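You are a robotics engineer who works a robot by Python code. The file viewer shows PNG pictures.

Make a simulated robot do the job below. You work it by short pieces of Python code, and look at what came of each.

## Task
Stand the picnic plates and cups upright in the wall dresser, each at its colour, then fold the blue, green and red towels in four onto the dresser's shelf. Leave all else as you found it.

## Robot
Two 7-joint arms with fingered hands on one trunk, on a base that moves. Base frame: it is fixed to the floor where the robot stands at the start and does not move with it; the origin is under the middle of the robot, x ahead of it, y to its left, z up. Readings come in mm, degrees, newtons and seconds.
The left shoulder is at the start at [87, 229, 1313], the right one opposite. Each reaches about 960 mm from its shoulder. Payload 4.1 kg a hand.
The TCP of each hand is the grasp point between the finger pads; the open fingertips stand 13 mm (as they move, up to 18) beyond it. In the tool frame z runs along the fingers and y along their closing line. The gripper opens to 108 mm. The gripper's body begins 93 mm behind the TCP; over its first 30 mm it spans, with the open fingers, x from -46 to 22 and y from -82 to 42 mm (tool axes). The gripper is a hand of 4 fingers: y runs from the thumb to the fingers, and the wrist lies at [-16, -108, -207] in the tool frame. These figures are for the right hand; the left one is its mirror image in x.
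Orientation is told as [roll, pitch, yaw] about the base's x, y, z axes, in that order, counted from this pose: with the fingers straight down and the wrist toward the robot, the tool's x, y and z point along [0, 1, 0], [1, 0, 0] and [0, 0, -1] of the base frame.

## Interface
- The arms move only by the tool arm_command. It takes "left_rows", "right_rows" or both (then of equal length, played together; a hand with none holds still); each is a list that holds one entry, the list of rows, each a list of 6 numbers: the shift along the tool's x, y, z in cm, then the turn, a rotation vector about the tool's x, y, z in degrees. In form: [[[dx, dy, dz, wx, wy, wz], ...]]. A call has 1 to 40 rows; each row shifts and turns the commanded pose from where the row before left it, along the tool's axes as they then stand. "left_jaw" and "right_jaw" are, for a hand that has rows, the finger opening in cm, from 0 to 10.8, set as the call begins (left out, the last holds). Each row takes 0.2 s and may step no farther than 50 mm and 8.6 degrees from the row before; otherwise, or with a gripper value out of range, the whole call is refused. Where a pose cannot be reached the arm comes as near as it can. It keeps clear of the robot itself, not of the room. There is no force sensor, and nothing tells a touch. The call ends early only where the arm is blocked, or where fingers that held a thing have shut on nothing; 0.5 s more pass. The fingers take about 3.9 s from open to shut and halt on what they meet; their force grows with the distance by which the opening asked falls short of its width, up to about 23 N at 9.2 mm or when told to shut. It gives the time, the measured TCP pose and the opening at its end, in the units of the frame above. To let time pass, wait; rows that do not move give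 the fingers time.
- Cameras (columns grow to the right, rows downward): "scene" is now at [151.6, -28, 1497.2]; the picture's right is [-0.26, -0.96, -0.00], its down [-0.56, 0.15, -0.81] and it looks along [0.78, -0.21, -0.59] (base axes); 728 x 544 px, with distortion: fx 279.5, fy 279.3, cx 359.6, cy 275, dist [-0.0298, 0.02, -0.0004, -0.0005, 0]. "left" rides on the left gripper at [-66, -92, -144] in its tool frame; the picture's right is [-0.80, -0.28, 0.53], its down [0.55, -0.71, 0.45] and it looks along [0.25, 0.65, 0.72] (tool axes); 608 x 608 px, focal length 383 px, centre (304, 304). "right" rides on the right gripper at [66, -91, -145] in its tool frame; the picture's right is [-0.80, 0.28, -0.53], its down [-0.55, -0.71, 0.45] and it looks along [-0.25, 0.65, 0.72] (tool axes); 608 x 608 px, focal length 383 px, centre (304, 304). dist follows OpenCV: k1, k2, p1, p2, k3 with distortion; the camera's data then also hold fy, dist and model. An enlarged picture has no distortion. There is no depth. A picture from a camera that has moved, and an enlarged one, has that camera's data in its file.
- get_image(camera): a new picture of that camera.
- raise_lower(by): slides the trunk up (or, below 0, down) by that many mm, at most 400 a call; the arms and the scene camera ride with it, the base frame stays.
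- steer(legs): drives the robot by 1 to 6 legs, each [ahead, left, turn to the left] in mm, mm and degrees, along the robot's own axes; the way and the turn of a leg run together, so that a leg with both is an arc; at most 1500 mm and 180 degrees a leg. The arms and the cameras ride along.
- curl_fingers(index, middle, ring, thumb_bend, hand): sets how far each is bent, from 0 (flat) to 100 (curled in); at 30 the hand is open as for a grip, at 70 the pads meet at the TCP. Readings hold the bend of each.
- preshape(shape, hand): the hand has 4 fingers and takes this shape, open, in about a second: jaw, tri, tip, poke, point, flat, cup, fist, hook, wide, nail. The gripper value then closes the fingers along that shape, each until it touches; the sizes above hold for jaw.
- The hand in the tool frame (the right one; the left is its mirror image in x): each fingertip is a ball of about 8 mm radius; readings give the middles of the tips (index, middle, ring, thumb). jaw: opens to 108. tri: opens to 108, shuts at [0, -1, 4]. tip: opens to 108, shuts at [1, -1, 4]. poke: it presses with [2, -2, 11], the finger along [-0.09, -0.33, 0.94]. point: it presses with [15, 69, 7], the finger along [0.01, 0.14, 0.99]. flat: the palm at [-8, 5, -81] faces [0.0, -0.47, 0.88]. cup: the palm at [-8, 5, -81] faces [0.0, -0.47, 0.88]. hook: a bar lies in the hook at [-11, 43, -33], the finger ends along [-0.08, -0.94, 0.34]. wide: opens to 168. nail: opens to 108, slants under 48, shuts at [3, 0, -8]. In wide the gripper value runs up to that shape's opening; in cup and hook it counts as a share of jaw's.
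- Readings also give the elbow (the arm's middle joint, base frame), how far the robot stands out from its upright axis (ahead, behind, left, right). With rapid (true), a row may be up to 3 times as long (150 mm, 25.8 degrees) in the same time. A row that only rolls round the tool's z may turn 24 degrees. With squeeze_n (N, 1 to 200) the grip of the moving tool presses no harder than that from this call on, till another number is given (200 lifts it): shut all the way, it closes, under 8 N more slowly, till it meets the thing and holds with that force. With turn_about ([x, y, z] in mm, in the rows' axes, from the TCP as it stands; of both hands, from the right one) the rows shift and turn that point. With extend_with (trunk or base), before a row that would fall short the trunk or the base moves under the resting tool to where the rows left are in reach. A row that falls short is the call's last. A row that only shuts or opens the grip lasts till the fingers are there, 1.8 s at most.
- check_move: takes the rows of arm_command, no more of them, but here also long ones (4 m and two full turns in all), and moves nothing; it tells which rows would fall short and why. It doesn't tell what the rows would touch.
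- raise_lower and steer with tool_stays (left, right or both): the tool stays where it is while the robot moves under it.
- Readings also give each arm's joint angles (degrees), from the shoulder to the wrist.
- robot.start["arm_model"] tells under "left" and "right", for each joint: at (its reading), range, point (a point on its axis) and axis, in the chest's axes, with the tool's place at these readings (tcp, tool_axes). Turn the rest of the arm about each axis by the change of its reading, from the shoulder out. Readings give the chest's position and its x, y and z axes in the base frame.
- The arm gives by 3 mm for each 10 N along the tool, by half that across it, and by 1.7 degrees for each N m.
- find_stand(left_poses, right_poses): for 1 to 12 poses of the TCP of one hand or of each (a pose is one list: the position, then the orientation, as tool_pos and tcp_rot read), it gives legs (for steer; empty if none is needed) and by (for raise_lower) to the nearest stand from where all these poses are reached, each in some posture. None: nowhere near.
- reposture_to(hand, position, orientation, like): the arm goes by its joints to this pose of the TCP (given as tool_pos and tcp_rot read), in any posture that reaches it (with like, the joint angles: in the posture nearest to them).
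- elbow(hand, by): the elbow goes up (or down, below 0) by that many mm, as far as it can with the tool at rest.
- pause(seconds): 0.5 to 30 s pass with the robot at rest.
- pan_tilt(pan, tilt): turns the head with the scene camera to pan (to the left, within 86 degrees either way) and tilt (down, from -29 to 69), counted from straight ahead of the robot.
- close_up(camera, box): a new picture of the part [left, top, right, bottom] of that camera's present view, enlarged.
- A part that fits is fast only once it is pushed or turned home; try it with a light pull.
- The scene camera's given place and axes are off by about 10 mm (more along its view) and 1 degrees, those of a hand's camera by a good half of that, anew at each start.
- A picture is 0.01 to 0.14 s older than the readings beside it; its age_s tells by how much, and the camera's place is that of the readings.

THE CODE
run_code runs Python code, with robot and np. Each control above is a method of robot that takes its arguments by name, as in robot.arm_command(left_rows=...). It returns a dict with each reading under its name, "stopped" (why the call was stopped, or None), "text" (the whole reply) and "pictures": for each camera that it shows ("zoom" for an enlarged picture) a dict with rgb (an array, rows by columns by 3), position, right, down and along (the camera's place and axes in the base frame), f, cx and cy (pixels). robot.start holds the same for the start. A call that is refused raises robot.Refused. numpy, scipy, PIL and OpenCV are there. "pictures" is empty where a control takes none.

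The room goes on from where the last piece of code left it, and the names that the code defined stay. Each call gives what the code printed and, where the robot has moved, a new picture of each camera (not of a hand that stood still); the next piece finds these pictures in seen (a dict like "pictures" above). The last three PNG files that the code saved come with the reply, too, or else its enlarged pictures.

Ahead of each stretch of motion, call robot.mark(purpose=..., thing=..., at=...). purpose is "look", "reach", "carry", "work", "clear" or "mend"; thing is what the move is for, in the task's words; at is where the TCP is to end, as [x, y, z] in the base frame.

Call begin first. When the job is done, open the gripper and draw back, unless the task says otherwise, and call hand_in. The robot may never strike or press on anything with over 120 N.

Request:
begin()

```text
The code runs in /workdir/runs/start0.
time_s: 0.0
left_tool_pos: [645.3, 114.3, 1571.3]
left_tcp_rot: [0.0, 0.1, 0.0]
left_finger_gap: 107.6
left_shape: jaw
left_bend: [30.0, 30.0, 30.0, 30.0]
left_fingertips: [[-9.0, 60.7, 3.6], [10.1, 61.4, 4.1], [27.4, 62.0, 0.9], [7.0, -61.6, 1.7]]
left_joint angles: [128.6, 49.8, -71.9, 74.0, 95.4, -98.4, 53.6]
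left_elbow: [346.0, 337.0, 1576.0]
right_tool_pos: [452.0, -326.3, 1554.5]
right_tcp_rot: [0.1, 0.1, 0.0]
right_finger_gap: 108.0
right_shape: jaw
right_bend: [30.0, 30.0, 30.0, 30.0]
right_fingertips: [[8.8, 60.6, 4.5], [-10.6, 62.0, 3.9], [-27.3, 61.6, -0.2], [-6.8, -60.7, 1.6]]
right_joint angles: [144.4, 88.0, -89.7, 85.1, -72.5, 101.9, -151.3]
right_elbow: [173.0, -526.0, 1542.0]
trunk travel left (down, up): [-786.0, 154.0]
robot x, y, heading: [1.4, 0.4, 0.0]
stands out: [730.0, 290.0, 410.0, 600.0]
chest position: [4.4, -1.4, 1279.2]
chest axes: [[1.0, 0.0, -0.0034], [0.0, 1.0, 0.0011], [0.0034, -0.0011, 1.0]]
head pan, tilt: [-15.3, 35.6]
at 0 s; pictures: scene, right, left
```

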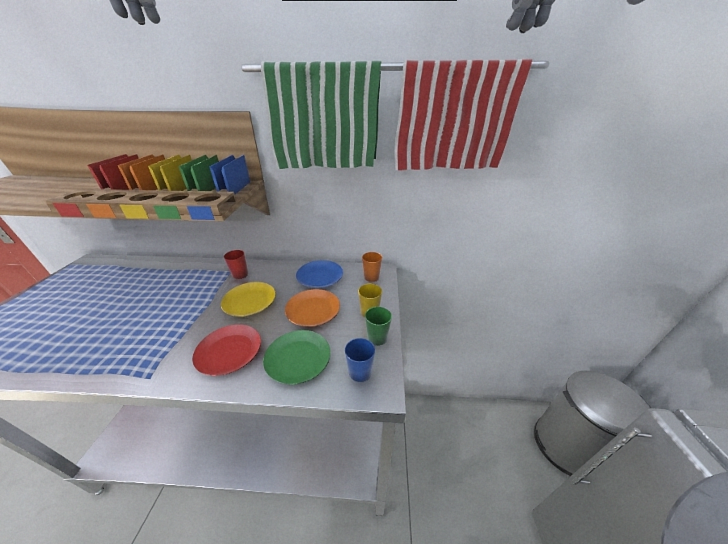

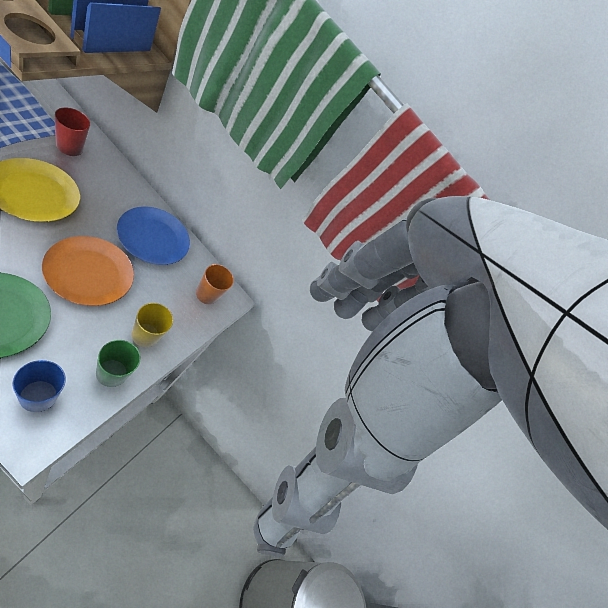

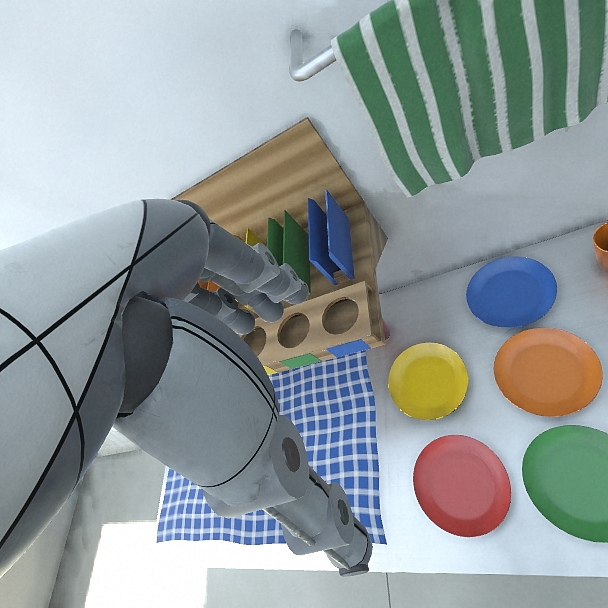

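```python
import numpy as np, cv2, json
from PIL import Image
s=robot.start
print(s.keys())
for k,v in s.items():
    if k not in('pictures','text'): print(k, v)
for c,p in s['pictures'].items():
    print(c,{k:v for k,v in p.items() if k!='rgb'})
r=robot.close_up(camera='scene',box=[0,80,300,305])
r=robot.close_up(camera='scene',box=[170,220,430,415])
print(r['text'])
```

```text
dict_keys(['stopped', 'text', 'time_s', 'left_tool_pos', 'left_tcp_rot', 'left_finger_gap', 'left_shape', 'left_bend', 'left_fingertips', 'left_joint angles', 'left_elbow', 'right_tool_pos', 'right_tcp_rot', 'right_finger_gap', 'right_shape', 'right_bend', 'right_fingertips', 'right_joint angles', 'right_elbow', 'trunk travel left (down, up)', 'robot x, y, heading', 'stands out', 'chest position', 'chest axes', 'head pan, tilt', 'pictures', 'arm_model'])
stopped None
time_s 0.0
left_tool_pos [645.3, 114.3, 1571.3]
left_tcp_rot [0.0, 0.1, 0.0]
left_finger_gap 107.6
left_shape jaw
left_bend [30.0, 30.0, 30.0, 30.0]
left_fingertips [[-9.0, 60.7, 3.6], [10.1, 61.4, 4.1], [27.4, 62.0, 0.9], [7.0, -61.6, 1.7]]
left_joint angles [128.6, 49.8, -71.9, 74.0, 95.4, -98.4, 53.6]
left_elbow [346.0, 337.0, 1576.0]
right_tool_pos [452.0, -326.3, 1554.5]
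right_tcp_rot [0.1, 0.1, 0.0]
right_finger_gap 108.0
right_shape jaw
right_bend [30.0, 30.0, 30.0, 30.0]
right_fingertips [[8.8, 60.6, 4.5], [-10.6, 62.0, 3.9], [-27.3, 61.6, -0.2], [-6.8, -60.7, 1.6]]
right_joint angles [144.4, 88.0, -89.7, 85.1, -72.5, 101.9, -151.3]
right_elbow [173.0, -526.0, 1542.0]
trunk travel left (down, up) [-786.0, 154.0]
robot x, y, heading [1.4, 0.4, 0.0]
stands out [730.0, 290.0, 410.0, 600.0]
chest position [4.4, -1.4, 1279.2]
chest axes [[1.0, 0.0, -0.0034], [0.0, 1.0, 0.0011], [0.0034, -0.0011, 1.0]]
head pan, tilt [-15.3, 35.6]
arm_model {'left': {'at': [128.56, 49.84, -71.9, 74.04, 95.4, -98.37, 53.62], 'range': [[-66.0, 170.0], [-23.0, 147.0], [-147.0, 147.0], [2.0, 144.0], [-164.0, 164.0], [-115.0, 115.0], [-172.0, 172.0]], 'point': [[65.6, 167.0, 0.3], [82.5, 230.2, 34.1], [157.9, 271.7, 110.2], [340.2, 339.1, 297.4], [398.4, 274.1, 364.8], [525.1, 134.3, 502.8], [558.4, 134.2, 459.0]], 'axis': [[0.001, -0.9557, -0.2945], [-0.6259, -0.2303, 0.7451], [-0.6561, -0.361, -0.6627], [0.7259, -0.0619, -0.685], [-0.3787, 0.7954, -0.4732], [-0.6399, -0.5944, -0.487], [-0.6064, 0.0012, 0.7952]], 'slides': [False, False, False, False, False, False, False], 'tcp': [634.5, 117.7, 296.5], 'tool_axes': [[-0.0005, 1.0, -0.0019], [1.0, 0.0005, 0.0057], [0.0057, -0.0019, -1.0]]}, 'right': {'at': [144.35, 87.98, -89.71, 85.07, -72.51, 101.87, -151.32], 'range': [[-66.0, 170.0], [-23.0, 147.0], [-147.0, 147.0], [2.0, 144.0], [-164.0, 164.0], [-115.0, 115.0], [-172.0, 172.0]], 'point': [[65.6, -164.3, 0.7], [78.2, -226.2, 38.5], [100.0, -320.7, 100.0], [168.0, -524.0, 263.9], [231.5, -501.7, 351.2], [332.0, -339.0, 485.7], [365.3, -339.1, 442.0]], 'axis': [[-0.001, -0.955, 0.2965], [0.8145, -0.1728, -0.5538], [0.1899, -0.8226, 0.536], [-0.8173, 0.1701, 0.5506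], [0.5584, 0.4699, 0.6837], [-0.3814, 0.8773, -0.2914], [0.6061, -0.0007, -0.7954]], 'slides': [False, False, False, False, False, False, False], 'tcp': [441.3, -323.0, 279.3], 'tool_axes': [[0.0003, 1.0, -0.0006], [1.0, -0.0002, 0.0054], [0.0054, -0.0006, -1.0]]}}
scene {'position': array([ 151.6,  -28. , 1497.2]), 'right': array([-2.642e-01, -9.645e-01, -1.000e-04]), 'down': array([-0.5643,  0.1547, -0.811 ]), 'along': array([ 0.7822, -0.2142, -0.5851]), 'f': 279.5, 'cx': 359.6, 'cy': 275.0, 'fy': 279.3, 'dist': array([-0.0298,  0.02  , -0.0004, -0.0005,  0.    ]), 'model': 'radial', 'age_s': 0.107}
right {'position': array([ 360.8, -261.2, 1699.7]), 'right': array([ 0.2823, -0.7989,  0.5312]), 'down': array([-0.707 , -0.5476, -0.4477]), 'along': array([ 0.6485, -0.2491, -0.7193]), 'f': 383.2, 'cx': 304.0, 'cy': 304.0, 'age_s': 0.106}
left {'position': array([ 554. ,   48.4, 1715.7]), 'right': array([-0.2838, -0.7976, -0.5322]), 'down': array([-0.7057,  0.5496, -0.4473]), 'along': array([ 0.6493,  0.2486, -0.7188]), 'f': 383.2, 'cx': 304.0, 'cy': 304.0, 'age_s': 0.093}
2.75 times; it has an f, cx and cy of its own
at 0 s; pictures: 002_zoom.png, 003_zoom.png
```

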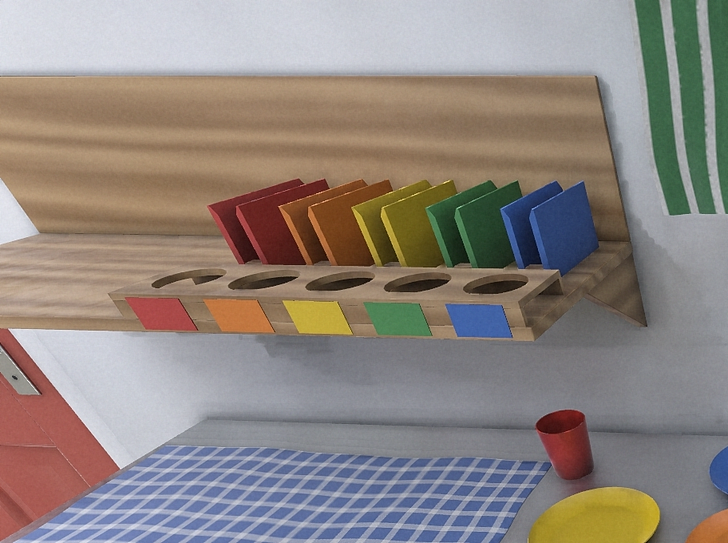

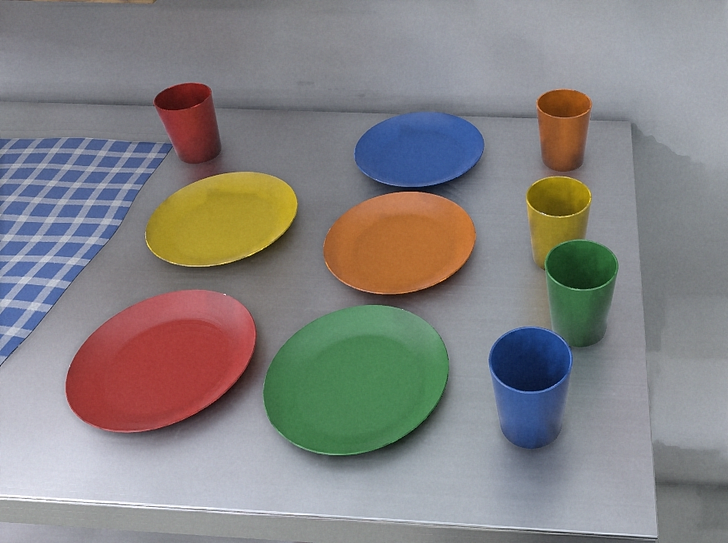

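```python
from scipy.spatial.transform import Rotation as Rot
from scipy.optimize import least_squares
np.set_printoptions(precision=1,suppress=True,linewidth=160)
def ray(p,u,v):
    fy=p.get('fy',p['f'])
    if p.get('dist') is not None and np.any(np.array(p['dist'])!=0):
        K=np.array([[p['f'],0,p['cx']],[0,fy,p['cy']],[0,0,1.]])
        x,y=cv2.undistortPoints(np.array([[[u,v]]],float),K,np.array(p['dist'],float))[0,0]
    else:
        x,y=(u-p['cx'])/p['f'],(v-p['cy'])/fy
    d=x*np.array(p['right'])+y*np.array(p['down'])+np.array(p['along'])
    return np.array(p['position'],float),d/np.linalg.norm(d)
def proj(p,X):
    X=np.atleast_2d(np.array(X,float))-np.array(p['position'])
    z=X@np.array(p['along']); x=X@np.array(p['right'])/z; y=X@np.array(p['down'])/z
    fy=p.get('fy',p['f'])
    if p.get('dist') is not None:
        k1,k2,p1,p2,k3=p['dist']; r2=x*x+y*y; c=1+k1*r2+k2*r2*r2+k3*r2**3
        x,y=x*c+2*p1*x*y+p2*(r2+2*x*x), y*c+p1*(r2+2*y*y)+2*p2*x*y
    return np.stack([p['cx']+p['f']*x,p['cy']+fy*y],1)
def tri(*obs):
    A=np.zeros((3,3));b=np.zeros(3);rs=[]
    for p,u,v in obs:
        o,d=ray(p,u,v);M=np.eye(3)-np.outer(d,d);A+=M;b+=M@o;rs.append((o,d))
    X=np.linalg.solve(A,b)
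    return X,[round(float(np.linalg.norm(np.cross(X-o,d))),1) for o,d in rs]
def onz(p,u,v,z):
    o,d=ray(p,u,v);return o+d*(z-o[2])/d[2]
def onplane(p,u,v,P,n):
    o,d=ray(p,u,v);n=np.array(n,float);return o+d*((np.array(P)-o)@n)/(d@n)
def zoom(cam,box):
    return robot.close_up(camera=cam,box=[int(b) for b in box])['pictures']['zoom']
def save(p,name):
    Image.fromarray(p['rgb'] if isinstance(p,dict) else p).save(name)
S0=robot.start['pictures']
zL1=zoom('left',[220,160,440,380]); zL2=zoom('left',[360,220,608,560]); zR1=zoom('right',[0,90,300,510])
print({k:v for k,v in zL1.items() if k!='rgb'}, zL1['rgb'].shape, zL2['rgb'].shape)
```

```text
{'position': array([ 554. ,   48.4, 1715.7]), 'right': array([-0.3, -0.8, -0.5]), 'down': array([-0.7,  0.5, -0.4]), 'along': array([ 0.6,  0.2, -0.7]), 'f': 1059.0, 'cx': 232.1, 'cy': 398.0, 'age_s': 0.093} (608, 608, 3) (608, 608, 3)
at 0 s; pictures: 004_zoom.png, 005_zoom.png, 006_zoom.png
```

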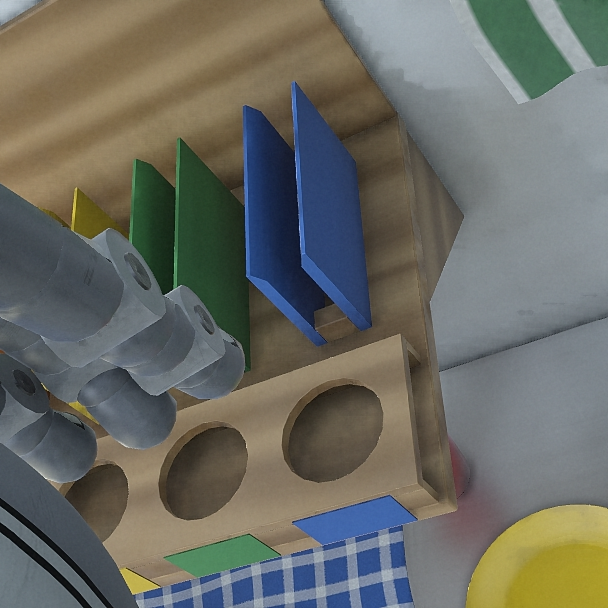

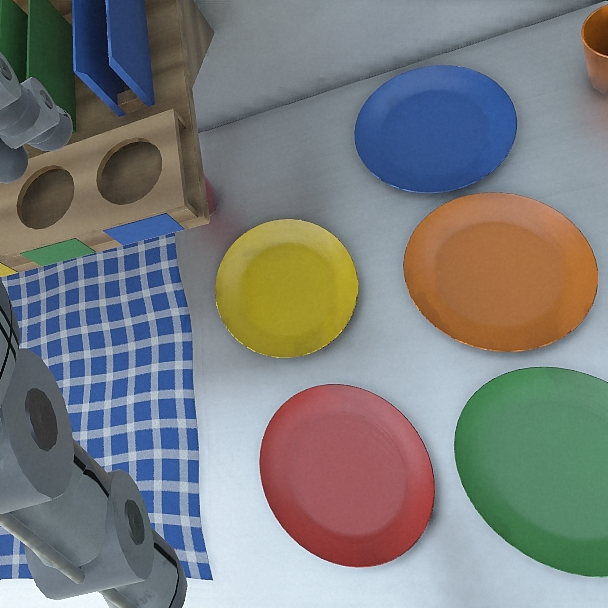

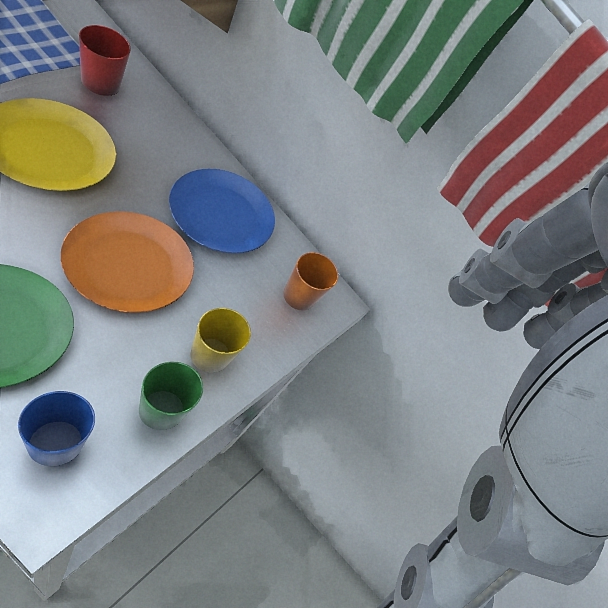

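```python
zS1=zoom('scene',[0,80,300,305]); zS2=zoom('scene',[170,220,430,415])
sc,le,ri=S0['scene'],S0['left'],S0['right']
print('table back right',tri((zS2,632,122),(zR1,370,311)))
print('table front right',tri((zS2,657,538),(zR1,33,573)))
print('blue plate',tri((zS2,420,149),(zR1,222,210),(zL2,436,129)))
print('orange plate',tri((zS2,400,243),(zR1,127,261),(zL2,501,272)))
print('yellow plate',tri((zS2,221,219),(zL2,287,288)))
print('red plate',tri((zS2,161,361),(zL2,347,475)))
print('red cup top',tri((zS2,183,96),(zR1,104,42)))
print('orange cup top',tri((zS2,564,103),(zR1,316,271)))
print('yellow cup top',tri((zS2,559,196),(zR1,224,331)))
print('green cup top',tri((zS2,582,264),(zR1,172,388)))
print('blue cup top',tri((zS2,530,359),(zR1,57,421)))
print('blue div R top back',tri((zS1,584,181),(zL1,294,82)))
print('blue div R top front',tri((zS1,532,211),(zL1,302,256)))
print('blue div L top back',tri((zS1,556,181),(zL1,245,106)))
print('blue div L top front',tri((zS1,501,209),(zL1,248,276)))
print('blue hole',tri((zS1,496,287),(zL1,333,431)))
print('green hole',tri((zS1,416,285),(zL1,204,471)))
print('shelf front right',tri((zS1,534,341),(zL1,457,511)))
print('rail top front right',tri((zS1,519,303),(zL1,418,486)))
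print('rail top back right',tri((zS1,559,270),(zL1,401,334)))
print('backboard top right',tri((zS1,597,76),(le,308,118)))
print('shelf back right',tri((zS1,629,242),(zL1,398,115)))
print('towel far right',tri((zS2,172,143),(zR1,80,66)))
print('towel near right',tri((sc,151,378),(zL2,213,579)))
print('towel bar left',tri((sc,243,68),(le,296,73)))
print('green tl',tri((sc,262,62),(le,335,38)))
print('green bl',tri((sc,278,169),(le,409,196)))
print('green br',tri((sc,373,166),(ri,281,189)))
print('red bl',tri((sc,397,170),(ri,304,221)))
print('red tl',tri((sc,404,61),(ri,405,107)))
```

```text
table back right (array([ 991.1, -411.9,  891.5]), [3.6, 3.6])
table front right (array([ 427.9, -211.4,  890.9]), [3.3, 3.3])
blue plate (array([ 969.9, -109.4,  919.8]), [4.7, 2.5, 3.5])
orange plate (array([795.3, -61.2, 922.3]), [5.2, 3.2, 3.8])
yellow plate (array([889. , 132.4, 922.2]), [3.2, 3.2])
red plate (array([689.2, 175.1, 925.3]), [3.0, 3.0])
red cup top (array([1075.7,  175.9,  980.8]), [1.7, 1.7])
orange cup top (array([ 927. , -287.4,  983. ]), [2.9, 2.9])
yellow cup top (array([ 751.5, -227.3,  983.3]), [3.3, 3.3])
green cup top (array([ 646.5, -217.6,  985. ]), [3.1, 3.1])
blue cup top (array([ 552.8, -141. ,  983.2]), [3.2, 3.2])
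blue div R top back (array([1127.2,   74.5, 1296.6]), [0.3, 0.3])
blue div R top front (array([ 992. ,  122.1, 1296.6]), [0.2, 0.2])
blue div L top back (array([1139.9,  109.6, 1296. ]), [0.3, 0.3])
blue div L top front (array([1003.1,  155.3, 1298.2]), [0.3, 0.3])
blue hole (array([ 918.2,  164. , 1240.3]), [0.4, 0.4])
green hole (array([ 947.1,  247.5, 1240.3]), [0.3, 0.3])
shelf front right (array([ 853.4,  129.1, 1202.9]), [0.4, 0.4])
rail top front right (array([ 854.7,  133.4, 1243.6]), [0.7, 0.7])
rail top back right (array([ 947.2,  102.6, 1243.3]), [0.5, 0.5])
backboard top right (array([1147.9,   33.5, 1410.8]), [1.1, 1.1])
shelf back right (array([1137.4,   33.4, 1213.2]), [2.2, 2.2])
towel far right (array([1059.7,  200.8,  921.7]), [3.9, 3.9])
towel near right (array([659.8, 349.8, 912. ]), [1.3, 1.3])
towel bar left (array([1051.7,   21. , 1513. ]), [3.2, 3.2])
green tl (array([1019.1,  -28.8, 1525.5]), [5.5, 5.5])
green bl (array([1010. ,  -22.9, 1277.7]), [2.7, 2.7])
green br (array([ 931.3, -283.7, 1284.9]), [3.0, 3.0])
red bl (array([ 910. , -348.4, 1275.3]), [2.6, 2.6])
red tl (array([ 917.6, -349.6, 1523. ]), [3.5, 3.5])
at 0 s; pictures: 007_zoom.png, 008_zoom.png
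```

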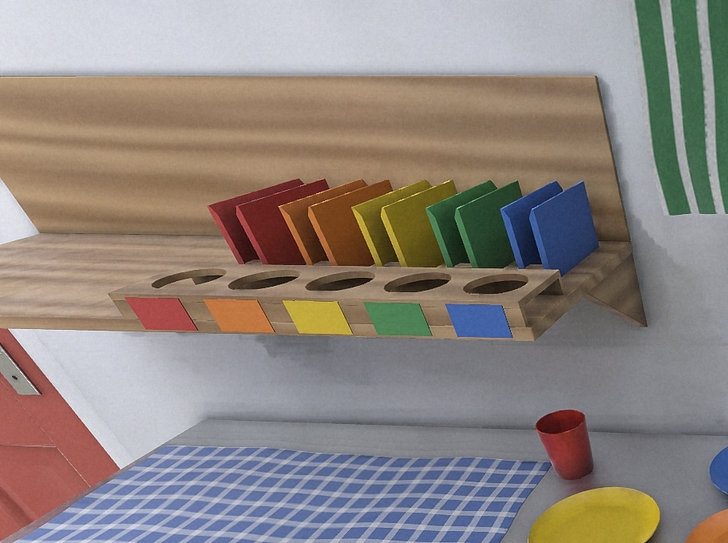

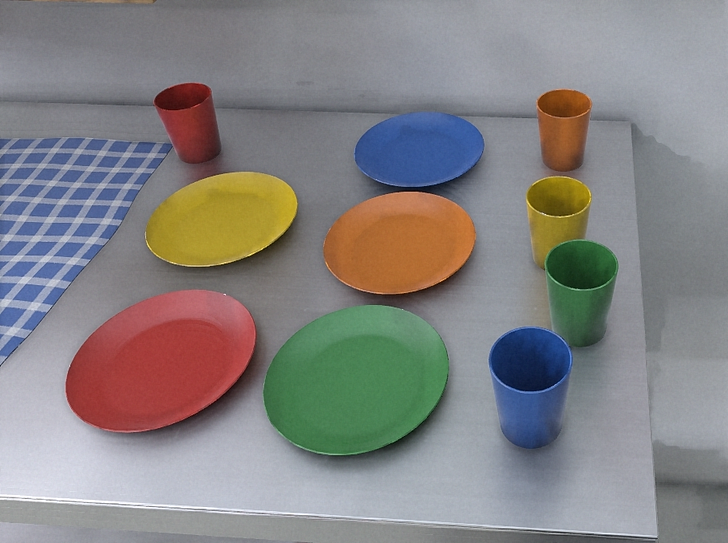

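```python
robot.mark(purpose='look',thing='table, dresser and blue towel',at=[645,114,1571])
r=robot.pan_tilt(pan=25,tilt=35)
print(r['text'])
S1=r['pictures']['scene'] if r['pictures'] else robot.get_image(camera='scene')['pictures']['scene']
```

```text
time_s: 1.5
left_tool_pos: [645.4, 114.1, 1571.6]
left_tcp_rot: [0.1, 0.1, 0.0]
left_finger_gap: 107.6
left_shape: jaw
left_bend: [30.0, 30.0, 30.0, 30.0]
left_fingertips: [[-9.0, 60.7, 3.6], [10.1, 61.4, 4.1], [27.4, 62.0, 0.9], [7.0, -61.6, 1.7]]
left_joint angles: [128.6, 49.7, -71.9, 73.8, 95.4, -98.5, 53.5]
left_elbow: [346.0, 337.0, 1576.0]
right_tool_pos: [452.0, -326.5, 1554.4]
right_tcp_rot: [0.1, 0.1, 0.0]
right_finger_gap: 108.0
right_shape: jaw
right_bend: [30.0, 30.0, 30.0, 30.0]
right_fingertips: [[8.8, 60.6, 4.5], [-10.6, 62.0, 3.9], [-27.3, 61.6, -0.2], [-6.8, -60.7, 1.6]]
right_joint angles: [144.3, 88.0, -89.7, 85.0, -72.5, 101.9, -151.3]
right_elbow: [173.0, -526.0, 1542.0]
trunk travel left (down, up): [-786.0, 154.0]
robot x, y, heading: [1.4, 0.4, 0.0]
stands out: [730.0, 290.0, 410.0, 600.0]
chest position: [4.4, -1.4, 1279.2]
chest axes: [[1.0, 0.0, -0.0034], [0.0, 1.0, 0.0011], [0.0034, -0.0011, 1.0]]
head pan, tilt: [24.9, 35.0]
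at 1 s; pictures: scene
```

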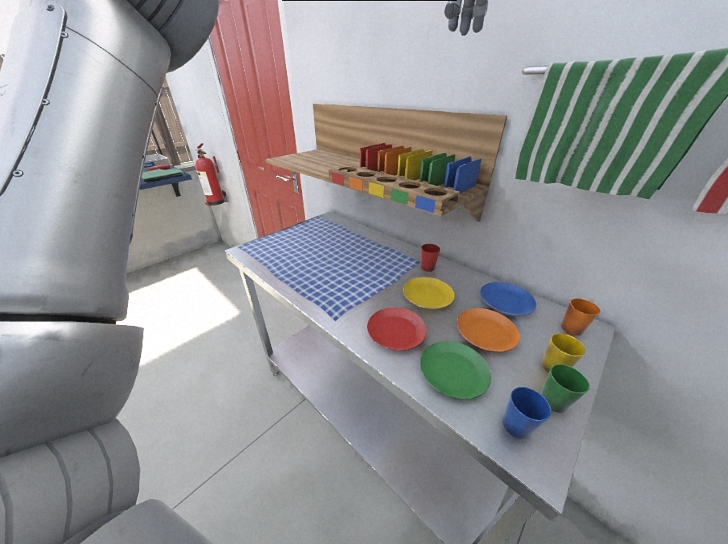

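```python
zS3=zoom('scene',[210,190,450,370]); zS4=zoom('scene',[255,85,525,287]); zS5=zoom('scene',[320,120,500,255])
```

```text
at 1 s; pictures: 012_zoom.png, 013_zoom.png, 014_zoom.png
```

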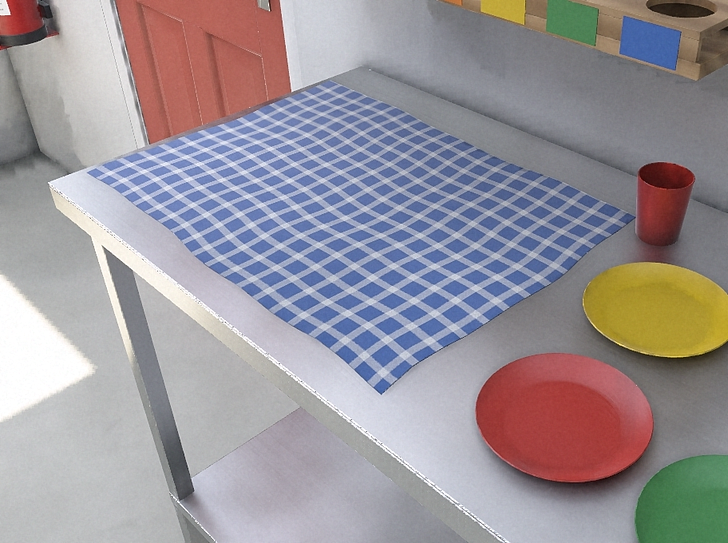

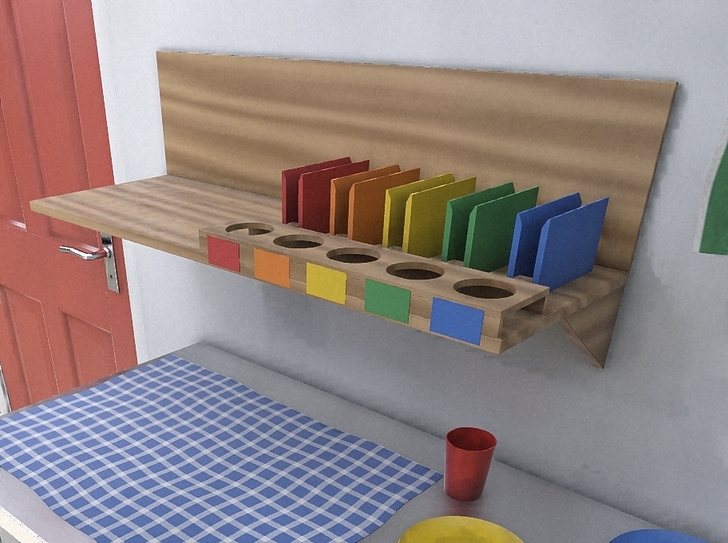

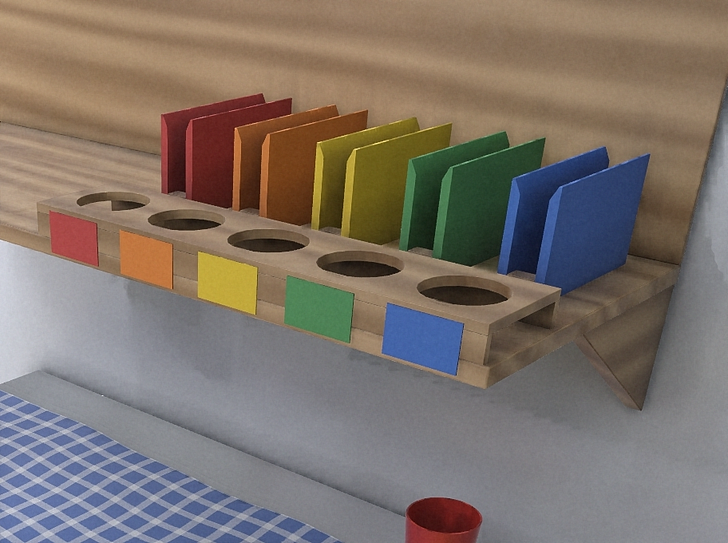

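```python
TH=np.radians(-19.0)
def setW(th):
    global TH,RW
    TH=th; RW=np.array([[np.cos(th),-np.sin(th),0],[np.sin(th),np.cos(th),0],[0,0,1]])
setW(TH)
def toW(X): return np.array(X,float)@RW
def toB(X): return np.array(X,float)@RW.T
for nm,uv in dict(tFL=(49,182),tBL=(362,66),towFL=(87,172),towFR=(382,394),towBR=(636,217),towBL=(328,81)).items():
    print(nm,[toW(onz(zS3,*uv,z)) for z in (895,900,905)])
for nm,uv in dict(shFL=(30,202),shBL=(168,175),shBR=(627,272),shFR=(501,343)).items():
    print(nm,[toW(onz(zS4,*uv,z)) for z in (1210,1215)])
# many sharp enlargements for later fits
Z={}
for c,b in dict(red=[400,425,524,549],yellow=[378,331,478,431],orange=[488,312,608,432],blue=[456,236,566,346]).items(): Z['L',c]=zoom('left',b)
Z['S','red']=zoom('scene',[350,295,445,366]);Z['S','green']=zoom('scene',[405,330,510,408]);Z['S','cups']=zoom('scene',[470,325,630,445])
```

```text
tFL [array([ 473., 1232.,  895.]), array([ 470.1, 1222.5,  900. ]), array([ 467.3, 1213. ,  905. ])]
tBL [array([1066.9, 1231. ,  895. ]), array([1059.1, 1221.5,  900. ]), array([1051.3, 1212. ,  905. ])]
towFL [array([ 524.7, 1220.2,  895. ]), array([ 521.4, 1210.8,  900. ]), array([ 518.1, 1201.4,  905. ])]
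towFR [array([516.2, 565.7, 895. ]), array([513. , 561.8, 900. ]), array([509.7, 557.8, 905. ])]
towBR [array([977.6, 568.5, 895. ]), array([970.5, 564.5, 900. ]), array([963.4, 560.5, 905. ])]
towBL [array([ 979.5, 1222.8,  895. ]), array([ 972.4, 1213.3,  900. ]), array([ 965.3, 1203.9,  905. ])]
shFL [array([ 771. , 1288.3, 1210. ]), array([ 759.8, 1267.4, 1215. ])]
shBL [array([1065.4, 1292.1, 1210. ]), array([1049.1, 1271.2, 1215. ])]
shBR [array([1085. ,  418.6, 1210. ]), array([1068.4,  412.9, 1215. ])]
shFR [array([ 778.2,  414.6, 1210. ]), array([ 766.9,  408.9, 1215. ])]
at 1 s; pictures: 019_zoom.png, 020_zoom.png, 021_zoom.png
```

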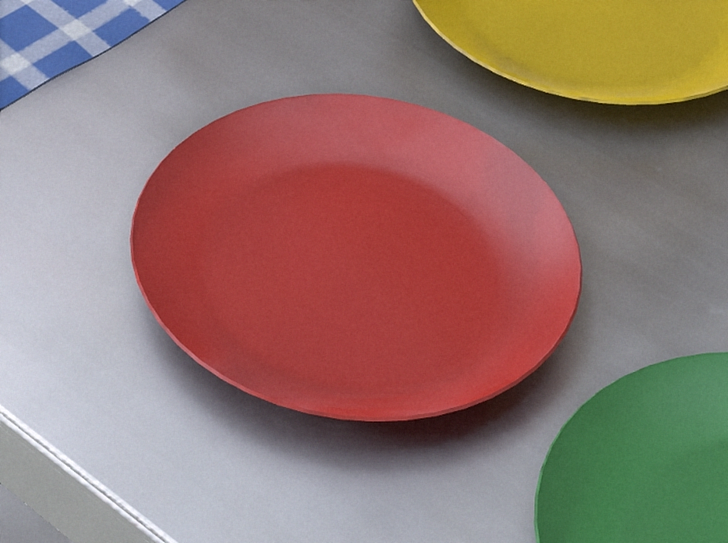

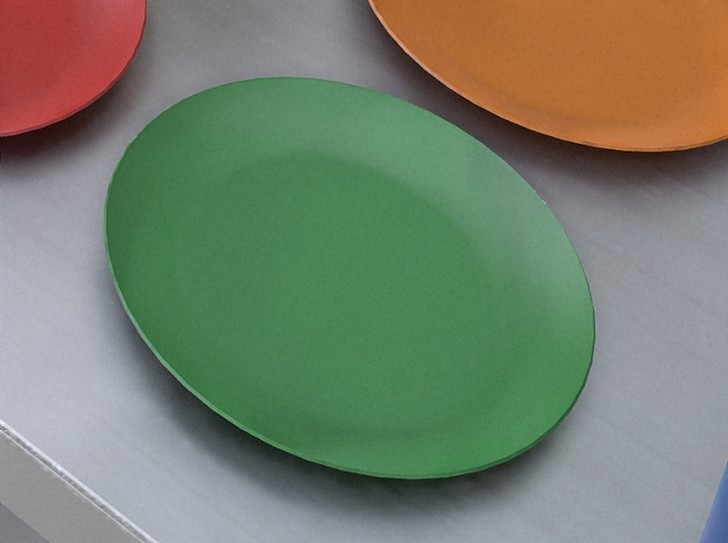

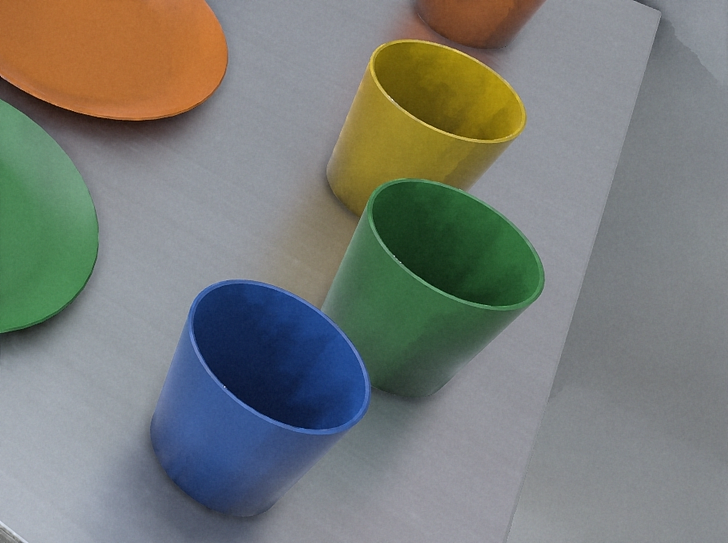

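```python
from scipy.ndimage import map_coordinates, gaussian_filter
def circ(c,r,n=72,nrm=None,a=None):
    t=np.linspace(0,2*np.pi,n,endpoint=False) if a is None else a
    if nrm is None: e1,e2=np.array([1.,0,0]),np.array([0,1.,0])
    else:
        nrm=np.array(nrm,float);nrm/=np.linalg.norm(nrm);e1=np.cross(nrm,[0.3,0.5,0.8]);e1/=np.linalg.norm(e1);e2=np.cross(nrm,e1)
    return np.array(c)+r*(np.outer(np.cos(t),e1)+np.outer(np.sin(t),e2))
def edges(p,P3,w=8,sig=1.0,minv=4):
    im=gaussian_filter(p['rgb'].astype(float),(sig,sig,0)); q=proj(p,P3)
    tg=np.roll(q,-1,0)-np.roll(q,1,0); nn=np.stack([tg[:,1],-tg[:,0]],1); nn/=np.linalg.norm(nn,axis=1)[:,None]
    s=np.arange(-w,w+.01,.25); out=[]
    H,Wd=im.shape[:2]
    for a,b in zip(q,nn):
        if not(w<a[0]<Wd-w and w<a[1]<H-w): continue
        xy=a+np.outer(s,b)
        v=np.stack([map_coordinates(im[...,k],[xy[:,1]-.5,xy[:,0]-.5],order=1) for k in range(3)],1)
        g=np.linalg.norm(np.gradient(v,axis=0),axis=1)*4
        i=g.argmax()
        if g[i]>minv and 0<i<len(s)-1: out.append(xy[i])
    return np.array(out)
def draw(p,curves,name=None,pts=None,col=(255,0,255),scale=1):
    im=p['rgb'].copy()
    if scale!=1: im=cv2.resize(im,None,fx=scale,fy=scale,interpolation=cv2.INTER_CUBIC)
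    for c in curves:
        c=np.atleast_2d(c)
        if np.any((c-p['position'])@p['along']<10): continue
        q=(proj(p,c)*scale-.5)
        if len(q)==1: cv2.circle(im,tuple(np.round(q[0]).astype(int).tolist()),2,col,-1)
        else: cv2.polylines(im,[np.round(q*16).astype(np.int32)],False,col,1,cv2.LINE_AA,4)
    if pts is not None:
        for a in pts: cv2.circle(im,tuple(np.round(np.array(a)*scale-.5).astype(int).tolist()),1,(0,255,255),-1)
    if name: Image.fromarray(im).save(name)
    return im
def rays(p,uv):
    return np.array([ray(p,u,v)[1] for u,v in uv])
def fitc_z(p,uv,z):
    P=np.array([onz(p,u,v,z) for u,v in uv])[:,:2]
    f=lambda x: np.linalg.norm(P-x[:2],axis=1)-x[2]
    x=least_squares(f,[*P.mean(0),np.linalg.norm(P-P.mean(0),axis=1).mean()],loss='soft_l1',f_scale=.3).x
    return x,np.median(abs(f(x)))
def ring(p,uv0,z,r,ws=(20,10,5,3)):
    c=onz(p,*uv0,z)
    for w in ws:
        e=edges(p,circ(c,r,90),w); x,res=fitc_z(p,e,z); c=np.array([x[0],x[1],z]); r=x[2]
    return c,r,res,e
OBS=[]
def addring(name,cam,p,uv0,z,r,**k):
    c,rr,res,e=ring(p,uv0,z,r,**k); OBS.append((name,cam,p,e)); print(name,cam,toW(c),round(rr,1),round(res,2),len(e)); return c,rr
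for n,uv in dict(blue=(420,149),orange=(400,243),yellow=(221,219),red=(161,361),green=(356,379)).items(): addring('P'+n,'scene',zS2,uv,920,88,ws=(12,8,4,3))
addring('Pred','scene',Z['S','red'],(356,250),920,88); addring('Pgreen','scene',Z['S','green'],(350,270),920,88)
for n in ['red','yellow','orange','blue']: addring('P'+n,'left',Z['L',n],(304,304),920,88,ws=(30,15,6,3))
for n,uv in dict(blue=(222,210),orange=(127,261)).items(): addring('P'+n,'right',zR1,uv,920,88,ws=(8,6,4,3))
for n,uv in dict(red=(183,96),orange=(564,103),yellow=(559,196),green=(582,264),blue=(530,359)).items(): addring('C'+n,'scene',zS2,uv,983,36,ws=(4,3,2))
for n,uv in dict(red=(104,42),orange=(316,271),yellow=(224,331),green=(172,388),blue=(57,421)).items(): addring('C'+n,'right',zR1,uv,983,36,ws=(4,3,2))
for n,uv in dict(blue=(333,431),green=(204,471)).items(): addring('H'+n,'left',zL1,uv,1242,32,ws=(6,4,2))
for n,uv in dict(blue=(466,289),green=(360,263),yellow=(268,240),orange=(186,219),red=(113,201)).items(): addring('H'+n,'scene',zS5,uv,1242,32,ws=(4,3,2))
```

```text
Pblue scene [954.  217.3 920. ] 83.2 0.49 90
Porange scene [778.  207.1 920. ] 83.5 0.41 90
Pyellow scene [804.  418.7 920. ] 83.2 0.46 90
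Pred scene [605.1 396.8 920. ] 83.0 0.28 90
Pgreen scene [595.9 209.7 920. ] 83.4 0.28 90
Pred scene [603.5 403.5 920. ] 83.7 0.29 86
Pgreen scene [594.3 215.4 920. ] 84.1 0.21 90
Pred left [601.6 393.  920. ] 84.4 0.08 85
Pyellow left [803.9 416.8 920. ] 84.4 0.15 89
Porange left [777.2 201.8 920. ] 84.7 0.13 89
Pblue left [956.7 213.  920. ] 84.9 0.12 90
Pblue right [960.2 210.4 920. ] 83.6 0.48 90
Porange right [781.7 200.3 920. ] 83.6 0.37 90
Cred scene [957.6 516.8 983. ] 33.0 0.43 90
Corange scene [972.6  32.3 983. ] 32.9 0.48 89
Cyellow scene [788.1  33.1 983. ] 33.4 0.42 90
Cgreen scene [686.    7.6 983. ] 33.2 0.41 87
Cblue scene [571.1  49.8 983. ] 33.0 0.21 86
Cred right [959.4 512.5 983. ] 33.0 0.32 87
Corange right [971.8  26.3 983. ] 32.9 0.43 90
Cyellow right [785.1  26.8 983. ] 33.0 0.36 90
Cgreen right [683.3   2.4 983. ] 33.3 0.33 87
Cblue right [568.6  43.1 983. ] 34.1 0.39 88
Hblue left [ 815.3  453.8 1242. ] 32.6 0.12 88
Hgreen left [ 815.   542.4 1242. ] 32.5 0.16 89
Hblue scene [ 823.5  466.2 1242. ] 32.0 0.39 90
Hgreen scene [ 822.4  553.4 1242. ] 31.8 0.32 90
Hyellow scene [ 821.1  640.3 1242. ] 31.7 0.38 90
Horange scene [ 819.7  726.7 1242. ] 31.6 0.46 90
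Hred scene [ 818.   812.3 1242. ] 31.5 0.49 78
at 1 s; pictures: none, as the robot has not moved
```

```python
zL3=zoom('left',[295,185,395,285]); zL4=zoom('left',[300,240,365,305]); zS6=zoom('scene',[410,145,490,205])
```

```text
at 1 s; pictures: 022_zoom.png, 023_zoom.png, 024_zoom.png
```

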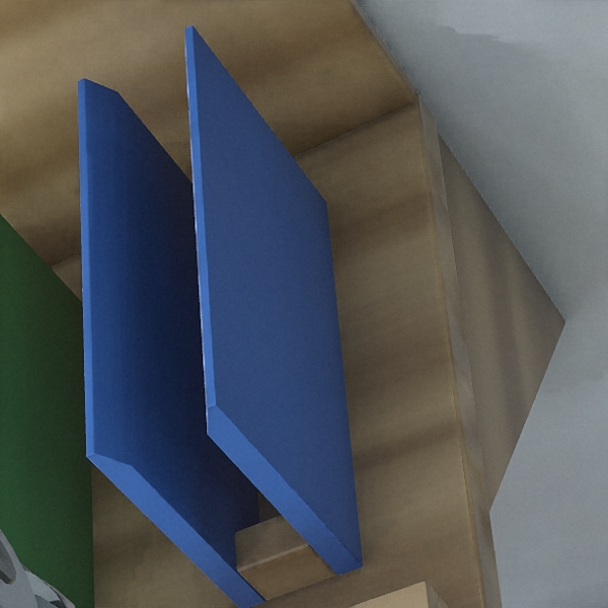

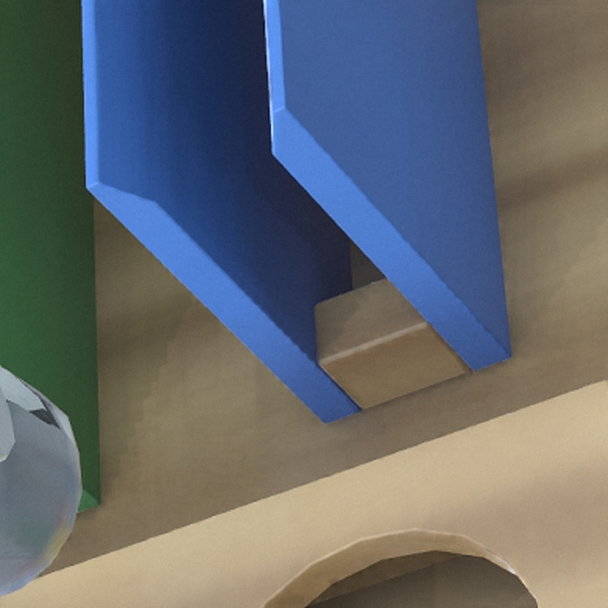

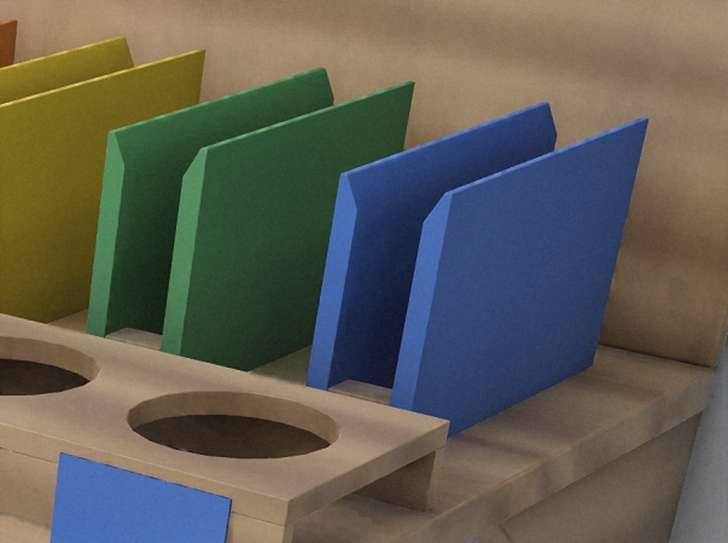

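```python
zL5=zoom('left',[170,200,330,360]); zL6=zoom('left',[240,430,400,590]); zR2=zoom('right',[170,0,500,330])
```

```text
at 1 s; pictures: 025_zoom.png, 026_zoom.png, 027_zoom.png
```

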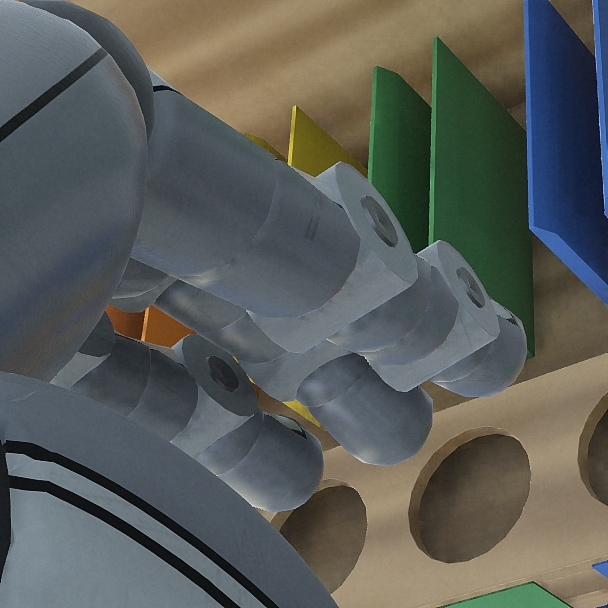

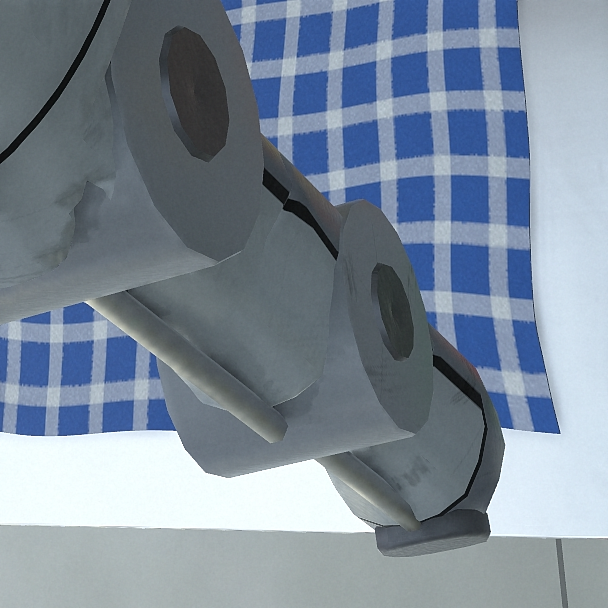

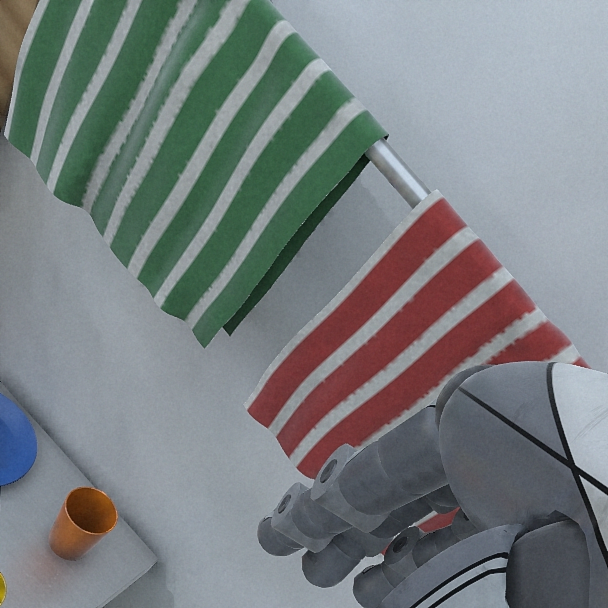

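```python
CAL={c:np.zeros(6) for c in('scene','left','right')}
def fix(p,cam,x=None):
    x=CAL[cam] if x is None else x
    R=np.stack([p['right'],p['down'],p['along']],1).astype(float)
    uu,_,vv=np.linalg.svd(R);R=uu@vv
    q=dict(p); q['position']=np.array(p['position'])+R@x[:3]
    R2=R@Rot.from_rotvec(np.radians(x[3:])).as_matrix()
    q['right'],q['down'],q['along']=R2.T
    return q
def ncam(p,uv):
    uv=np.array(uv,float).reshape(-1,2);fy=p.get('fy',p['f'])
    if p.get('dist') is not None:
        K=np.array([[p['f'],0,p['cx']],[0,fy,p['cy']],[0,0,1.]])
        xy=cv2.undistortPoints(uv[:,None],K,np.array(p['dist'],float))[:,0]
    else: xy=(uv-[p['cx'],p['cy']])/[p['f'],fy]
    d=np.c_[xy,np.ones(len(xy))];return d/np.linalg.norm(d,axis=1)[:,None]
G=dict(th=-19.,zt=897.,zp=920.,rp=84.,zc=983.,rc=33.,zh=1242.,rh=32.,uh=815.,vh=454.,pitch=88.,zs=1213.,zd=1297.,ud0=898.,ud1=1042.,wd=19.,wi=11.,zch=1285.,
       ub=1068.,us=765.,vs0=402.,vs1=1275.,ur1=862.,vr0=404.,ut0=472.,ut1=1068.,vt0=-62.,vt1=1230.,zb=1410.,zst=1228.,ust=910.)
COL=['blue','green','yellow','orange','red']
for nm,cam,p,e in OBS:
    if nm[0] in 'PC':
        x,_=fitc_z(p,e,920 if nm[0]=='P' else 983); w=toW([x[0],x[1],0]); G[nm+'u'],G[nm+'v']=w[:2]
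PT=[] # (cam,pic,uv,expr)
def pt(cam,p,uv,ex): PT.append((cam,p,ncam(p,[uv])[0],compile(ex,'e','eval'),ex))
for uv,ex in [((511,357),'ud0,vh-wd,zs'),((473,371),'ud0,vh-wi,zs'),((286,108),'ud0,vh-wd,zd'),((274,152),'ud0,vh-wi,zch'),((87,189),'ud0,vh+wd,zd'),((158,202),'ud0,vh+wi,zch'),((326,423),'ud0,vh+wd,zs'),((362,409),'ud0,vh+wi,zs'),((318,362),'ud0,vh+wi,zst'),((315,305),'ust,vh+wi,zst')]: pt('left',zL4,uv,ex)
for uv,ex in [((192,26),'ud1,vh-wd,zd'),((79,80),'ud1,vh+wd,zd'),((327,204),'ud1,vh-wd,zs'),((418,97),'ub,vs0,zs'),((425,582),'ur1,vr0,zh')]: pt('left',zL3,uv,ex)
for uv,ex in [((418,486),'us,vr0,zh'),((178,138),'ud1,vh+pitch-wd,zd'),((133,159),'ud1,vh+pitch+wd,zd'),((75,187),'ud1,vh+2*pitch-wd,zd')]: pt('left',zL1,uv,ex)
for uv,ex in [((453,192),'ud0,vh-wd,zd'),((424,223),'ud0,vh-wi,zch'),((340,174),'ud0,vh+wd,zd'),((356,206),'ud0,vh+wi,zch'),((649,119),'ud1,vh-wd,zd'),((543,102),'ud1,vh+wd,zd'),((594,365),'ud1,vh-wd,zs'),((716,368),'ub,vs0,zs'),((449,421),'ur1,vr0,zh'),((290,501),'us,vr0,zh'),((415,82),'ud1,vh+pitch-wd,zd'),((207,147),'ud0,vh+pitch-wd,zd'),((108,131),'ud0,vh+pitch+wd,zd')]: pt('scene',zS6,uv,ex)
for uv,ex in [((161,115),'ud0,vh+4*pitch+wd,zd'),((291,98),'ud1,vh+4*pitch-wd,zd')]: pt('scene',zS5,uv,ex)
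for uv,ex in [((30,202),'us,vs1,zs'),((168,175),'ub,vs1,zs'),((157,52),'ub,vs1,zb'),((676,83),'ub,vs0,zb')]: pt('scene',zS4,uv,ex)
for uv,ex in [((584,181),'ud1,vh-wd,zd'),((532,211),'ud0,vh-wd,zd'),((207,206),'ud0,vh+4*pitch+wd,zd'),((326,180),'ud1,vh+4*pitch-wd,zd'),((559,270),'ur1,vr0,zh'),((594,76),'ub,vs0,zb')]: pt('scene',zS1,uv,ex)
pt('scene',zS3,(49,182),'ut0,vt1,zt');pt('scene',zS3,(362,66),'ut1,vt1,zt')
pt('scene',zS2,(632,122),'ut1,vt0,zt');pt('scene',zS2,(657,538),'ut0,vt0,zt');pt('right',zR1,(370,311),'ut1,vt0,zt');pt('right',zR1,(33,573),'ut0,vt0,zt')
pt('scene',Z['S','cups'],(661,13),'ut1,vt0,zt')
G.update(b1u=515.,b1v=562.,b2u=972.,b2v=565.)
pt('scene',zS3,(382,394),'b1u,b1v,zt+2');pt('left',zL6,(560,433),'b1u,b1v,zt+2')
pt('scene',zS3,(636,217),'b2u,b2v,zt+2');pt('scene',zS2,(172,143),'b2u,b2v,zt+2')
CI=[]
def ci(cam,p,e,ex,n=24):
    i=np.linspace(0,len(e)-1,min(n,len(e))).astype(int); CI.append((cam,p,ncam(p,e[i]),compile(ex,'e','eval'),ex))
for nm,cam,p,e in OBS:
    if nm[0]=='P': ci(cam,p,e,f'{nm}u,{nm}v,zp,rp')
    elif nm[0]=='C': ci(cam,p,e,f'{nm}u,{nm}v,zc,rc',12)
    else: ci(cam,p,e,f'uh,vh+{COL.index(nm[1:])}*pitch,zh,rh',12)
EXTRA=[]
def BA(verbose=True):
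    keys=list(G); cams=list(CAL)
    def res(x,det=False):
        g=dict(zip(keys,x[18:])); cal={c:x[6*i:6*i+6] for i,c in enumerate(cams)}
        t=np.radians(g['th']);R=np.array([[np.cos(t),-np.sin(t),0],[np.sin(t),np.cos(t),0],[0,0,1]])
        out=[];cache={}
        def cp(cam,p):
            if id(p) not in cache:
                q=fix(p,cam,cal[cam]);cache[id(p)]=(R.T@q['position'],R.T@np.stack([q['right'],q['down'],q['along']],1))
            return cache[id(p)]
        for cam,p,d,ex,s in PT:
            o,A=cp(cam,p);X=A.T@(np.array(eval(ex,{},g))-o);X/=np.linalg.norm(X);out.append((X-d)*1000/0.8)
            if det and np.linalg.norm(out[-1])>2.5: print('pt',cam,s,out[-1])
        for cam,p,d,ex,s in CI:
            o,A=cp(cam,p);u,v,z,r=eval(ex,{},g);D=d@A.T;P=o+D*((z-o[2])/D[:,2])[:,None]
            n=P-[u,v,z];n/=np.linalg.norm(n,axis=1)[:,None];Q=np.array([u,v,z])+r*n;T=np.cross([0,0,1],n);m=np.cross(T,D);m/=np.linalg.norm(m,axis=1)[:,None]
            out.append(((Q-o)*m).sum(1)/np.linalg.norm(Q-o,axis=1)*1000/1.2)
            if det and np.sqrt((out[-1]**2).mean())>1.2: print('ci',cam,s,np.sqrt((out[-1]**2).mean()))
        for f in EXTRA: out.append(np.atleast_1d(f(g,cal)))
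        for c in cams:
            k=1 if c=='scene' else .55
            out.append(cal[c]/(np.array([5,5,9,.6,.6,.6])*k))
        return np.concatenate(out)
    x0=np.r_[np.concatenate([CAL[c] for c in cams]),[G[k] for k in keys]]
    s=least_squares(res,x0,loss='soft_l1',f_scale=1.5,x_scale='jac',max_nfev=25)
    sd=np.sqrt(np.diag(np.linalg.pinv(s.jac.T@s.jac)))
    for i,c in enumerate(cams): CAL[c]=s.x[6*i:6*i+6]; print(c,np.round(CAL[c],2).tolist(),np.round(sd[6*i:6*i+6],2).tolist())
    G.update(zip(keys,s.x[18:]));setW(np.radians(G['th']))
    if verbose: print(', '.join(f'{k}={G[k]:.1f}({d:.1f})' for k,d in zip(keys,sd[18:])));res(s.x,True)
BA()
```

```text
scene [7.19, 3.41, -10.66, 0.21, -0.39, 0.26] [0.78, 3.04, 2.67, 0.05, 0.17, 0.11]
left [-1.65, -1.64, 2.87, -0.27, -0.01, 0.4] [2.22, 2.45, 3.91, 0.16, 0.13, 0.15]
right [-1.9, 2.18, -7.37, 0.24, -0.36, 0.09] [2.47, 2.12, 3.58, 0.17, 0.18, 0.15]
th=-19.2(0.2), zt=904.5(7.7), zp=924.3(7.5), rp=83.8(0.6), zc=994.1(7.0), rc=33.0(0.3), zh=1250.2(5.3), rh=31.8(0.3), uh=807.1(5.4), vh=455.6(3.3), pitch=87.4(0.7), zs=1222.8(5.5), zd=1306.7(5.0), ud0=886.5(6.0), ud1=1024.2(7.1), wd=18.9(0.2), wi=11.3(0.3), zch=1297.1(5.1), ub=1049.9(7.3), us=758.7(5.1), vs0=403.5(3.0), vs1=1283.5(9.6), ur1=854.3(5.8), vr0=408.3(3.0), ut0=462.3(3.1), ut1=1054.2(7.7), vt0=-57.3(1.0), vt1=1231.2(9.7), zb=1420.2(4.4), zst=1240.2(5.5), ust=899.8(6.2), Pblueu=948.9(6.7), Pbluev=221.3(1.8), Porangeu=771.3(5.3), Porangev=209.9(1.7), Pyellowu=797.8(5.6), Pyellowv=423.4(3.2), Predu=597.1(4.1), Predv=399.7(3.0), Pgreenu=587.9(4.0), Pgreenv=211.0(1.6), Credu=943.2(6.5), Credv=517.9(3.9), Corangeu=956.4(6.7), Corangev=34.5(1.0), Cyellowu=772.2(5.2), Cyellowv=34.0(0.9), Cgreenu=671.5(4.5), Cgreenv=8.6(0.8), Cblueu=557.5(3.7), Cbluev=48.9(0.8),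 b1u=504.4(3.5), b1v=556.8(4.2), b2u=961.7(7.2), b2v=564.0(4.6)
pt right ut1,vt0,zt [-0.1 -2.8 -0. ]
at 1 s; pictures: none, as the robot has not moved
```

```python
R0=np.array([[0,1,0],[1,0,0],[0,0,-1.]]).T
def Rof(rpy): return Rot.from_euler('xyz',rpy,degrees=True).as_matrix()@R0
def rpyof(R): return Rot.from_matrix(R@R0.T).as_euler('xyz',degrees=True)
ST=r
def pose(h,s=None):
    s=s or ST; return np.array(s[h+'_tool_pos'],float),Rof(s[h+'_tcp_rot'])
def tips(h,s=None):
    s=s or ST; p,R=pose(h,s); return p+np.array(s[h+'_fingertips'])@R.T
def sph(p,c,r):
    return circ(c,r,49,nrm=np.array(c)-p['position'],a=np.linspace(0,2*np.pi,49))
zS7=zoom('scene',[430,0,510,60]); zR3=zoom('right',[295,245,405,355]); zL7=zoom('left',[215,250,320,355])
for z,cam,h,n in((zS7,'scene','left','a.png'),(zR3,'right','right','b.png'),(zL7,'left','left','c.png')):
    q=fix(z,cam); draw(q,[sph(q,t,8) for t in tips(h)],n)
```

```text
at 1 s; pictures: a.png, b.png, c.png
```

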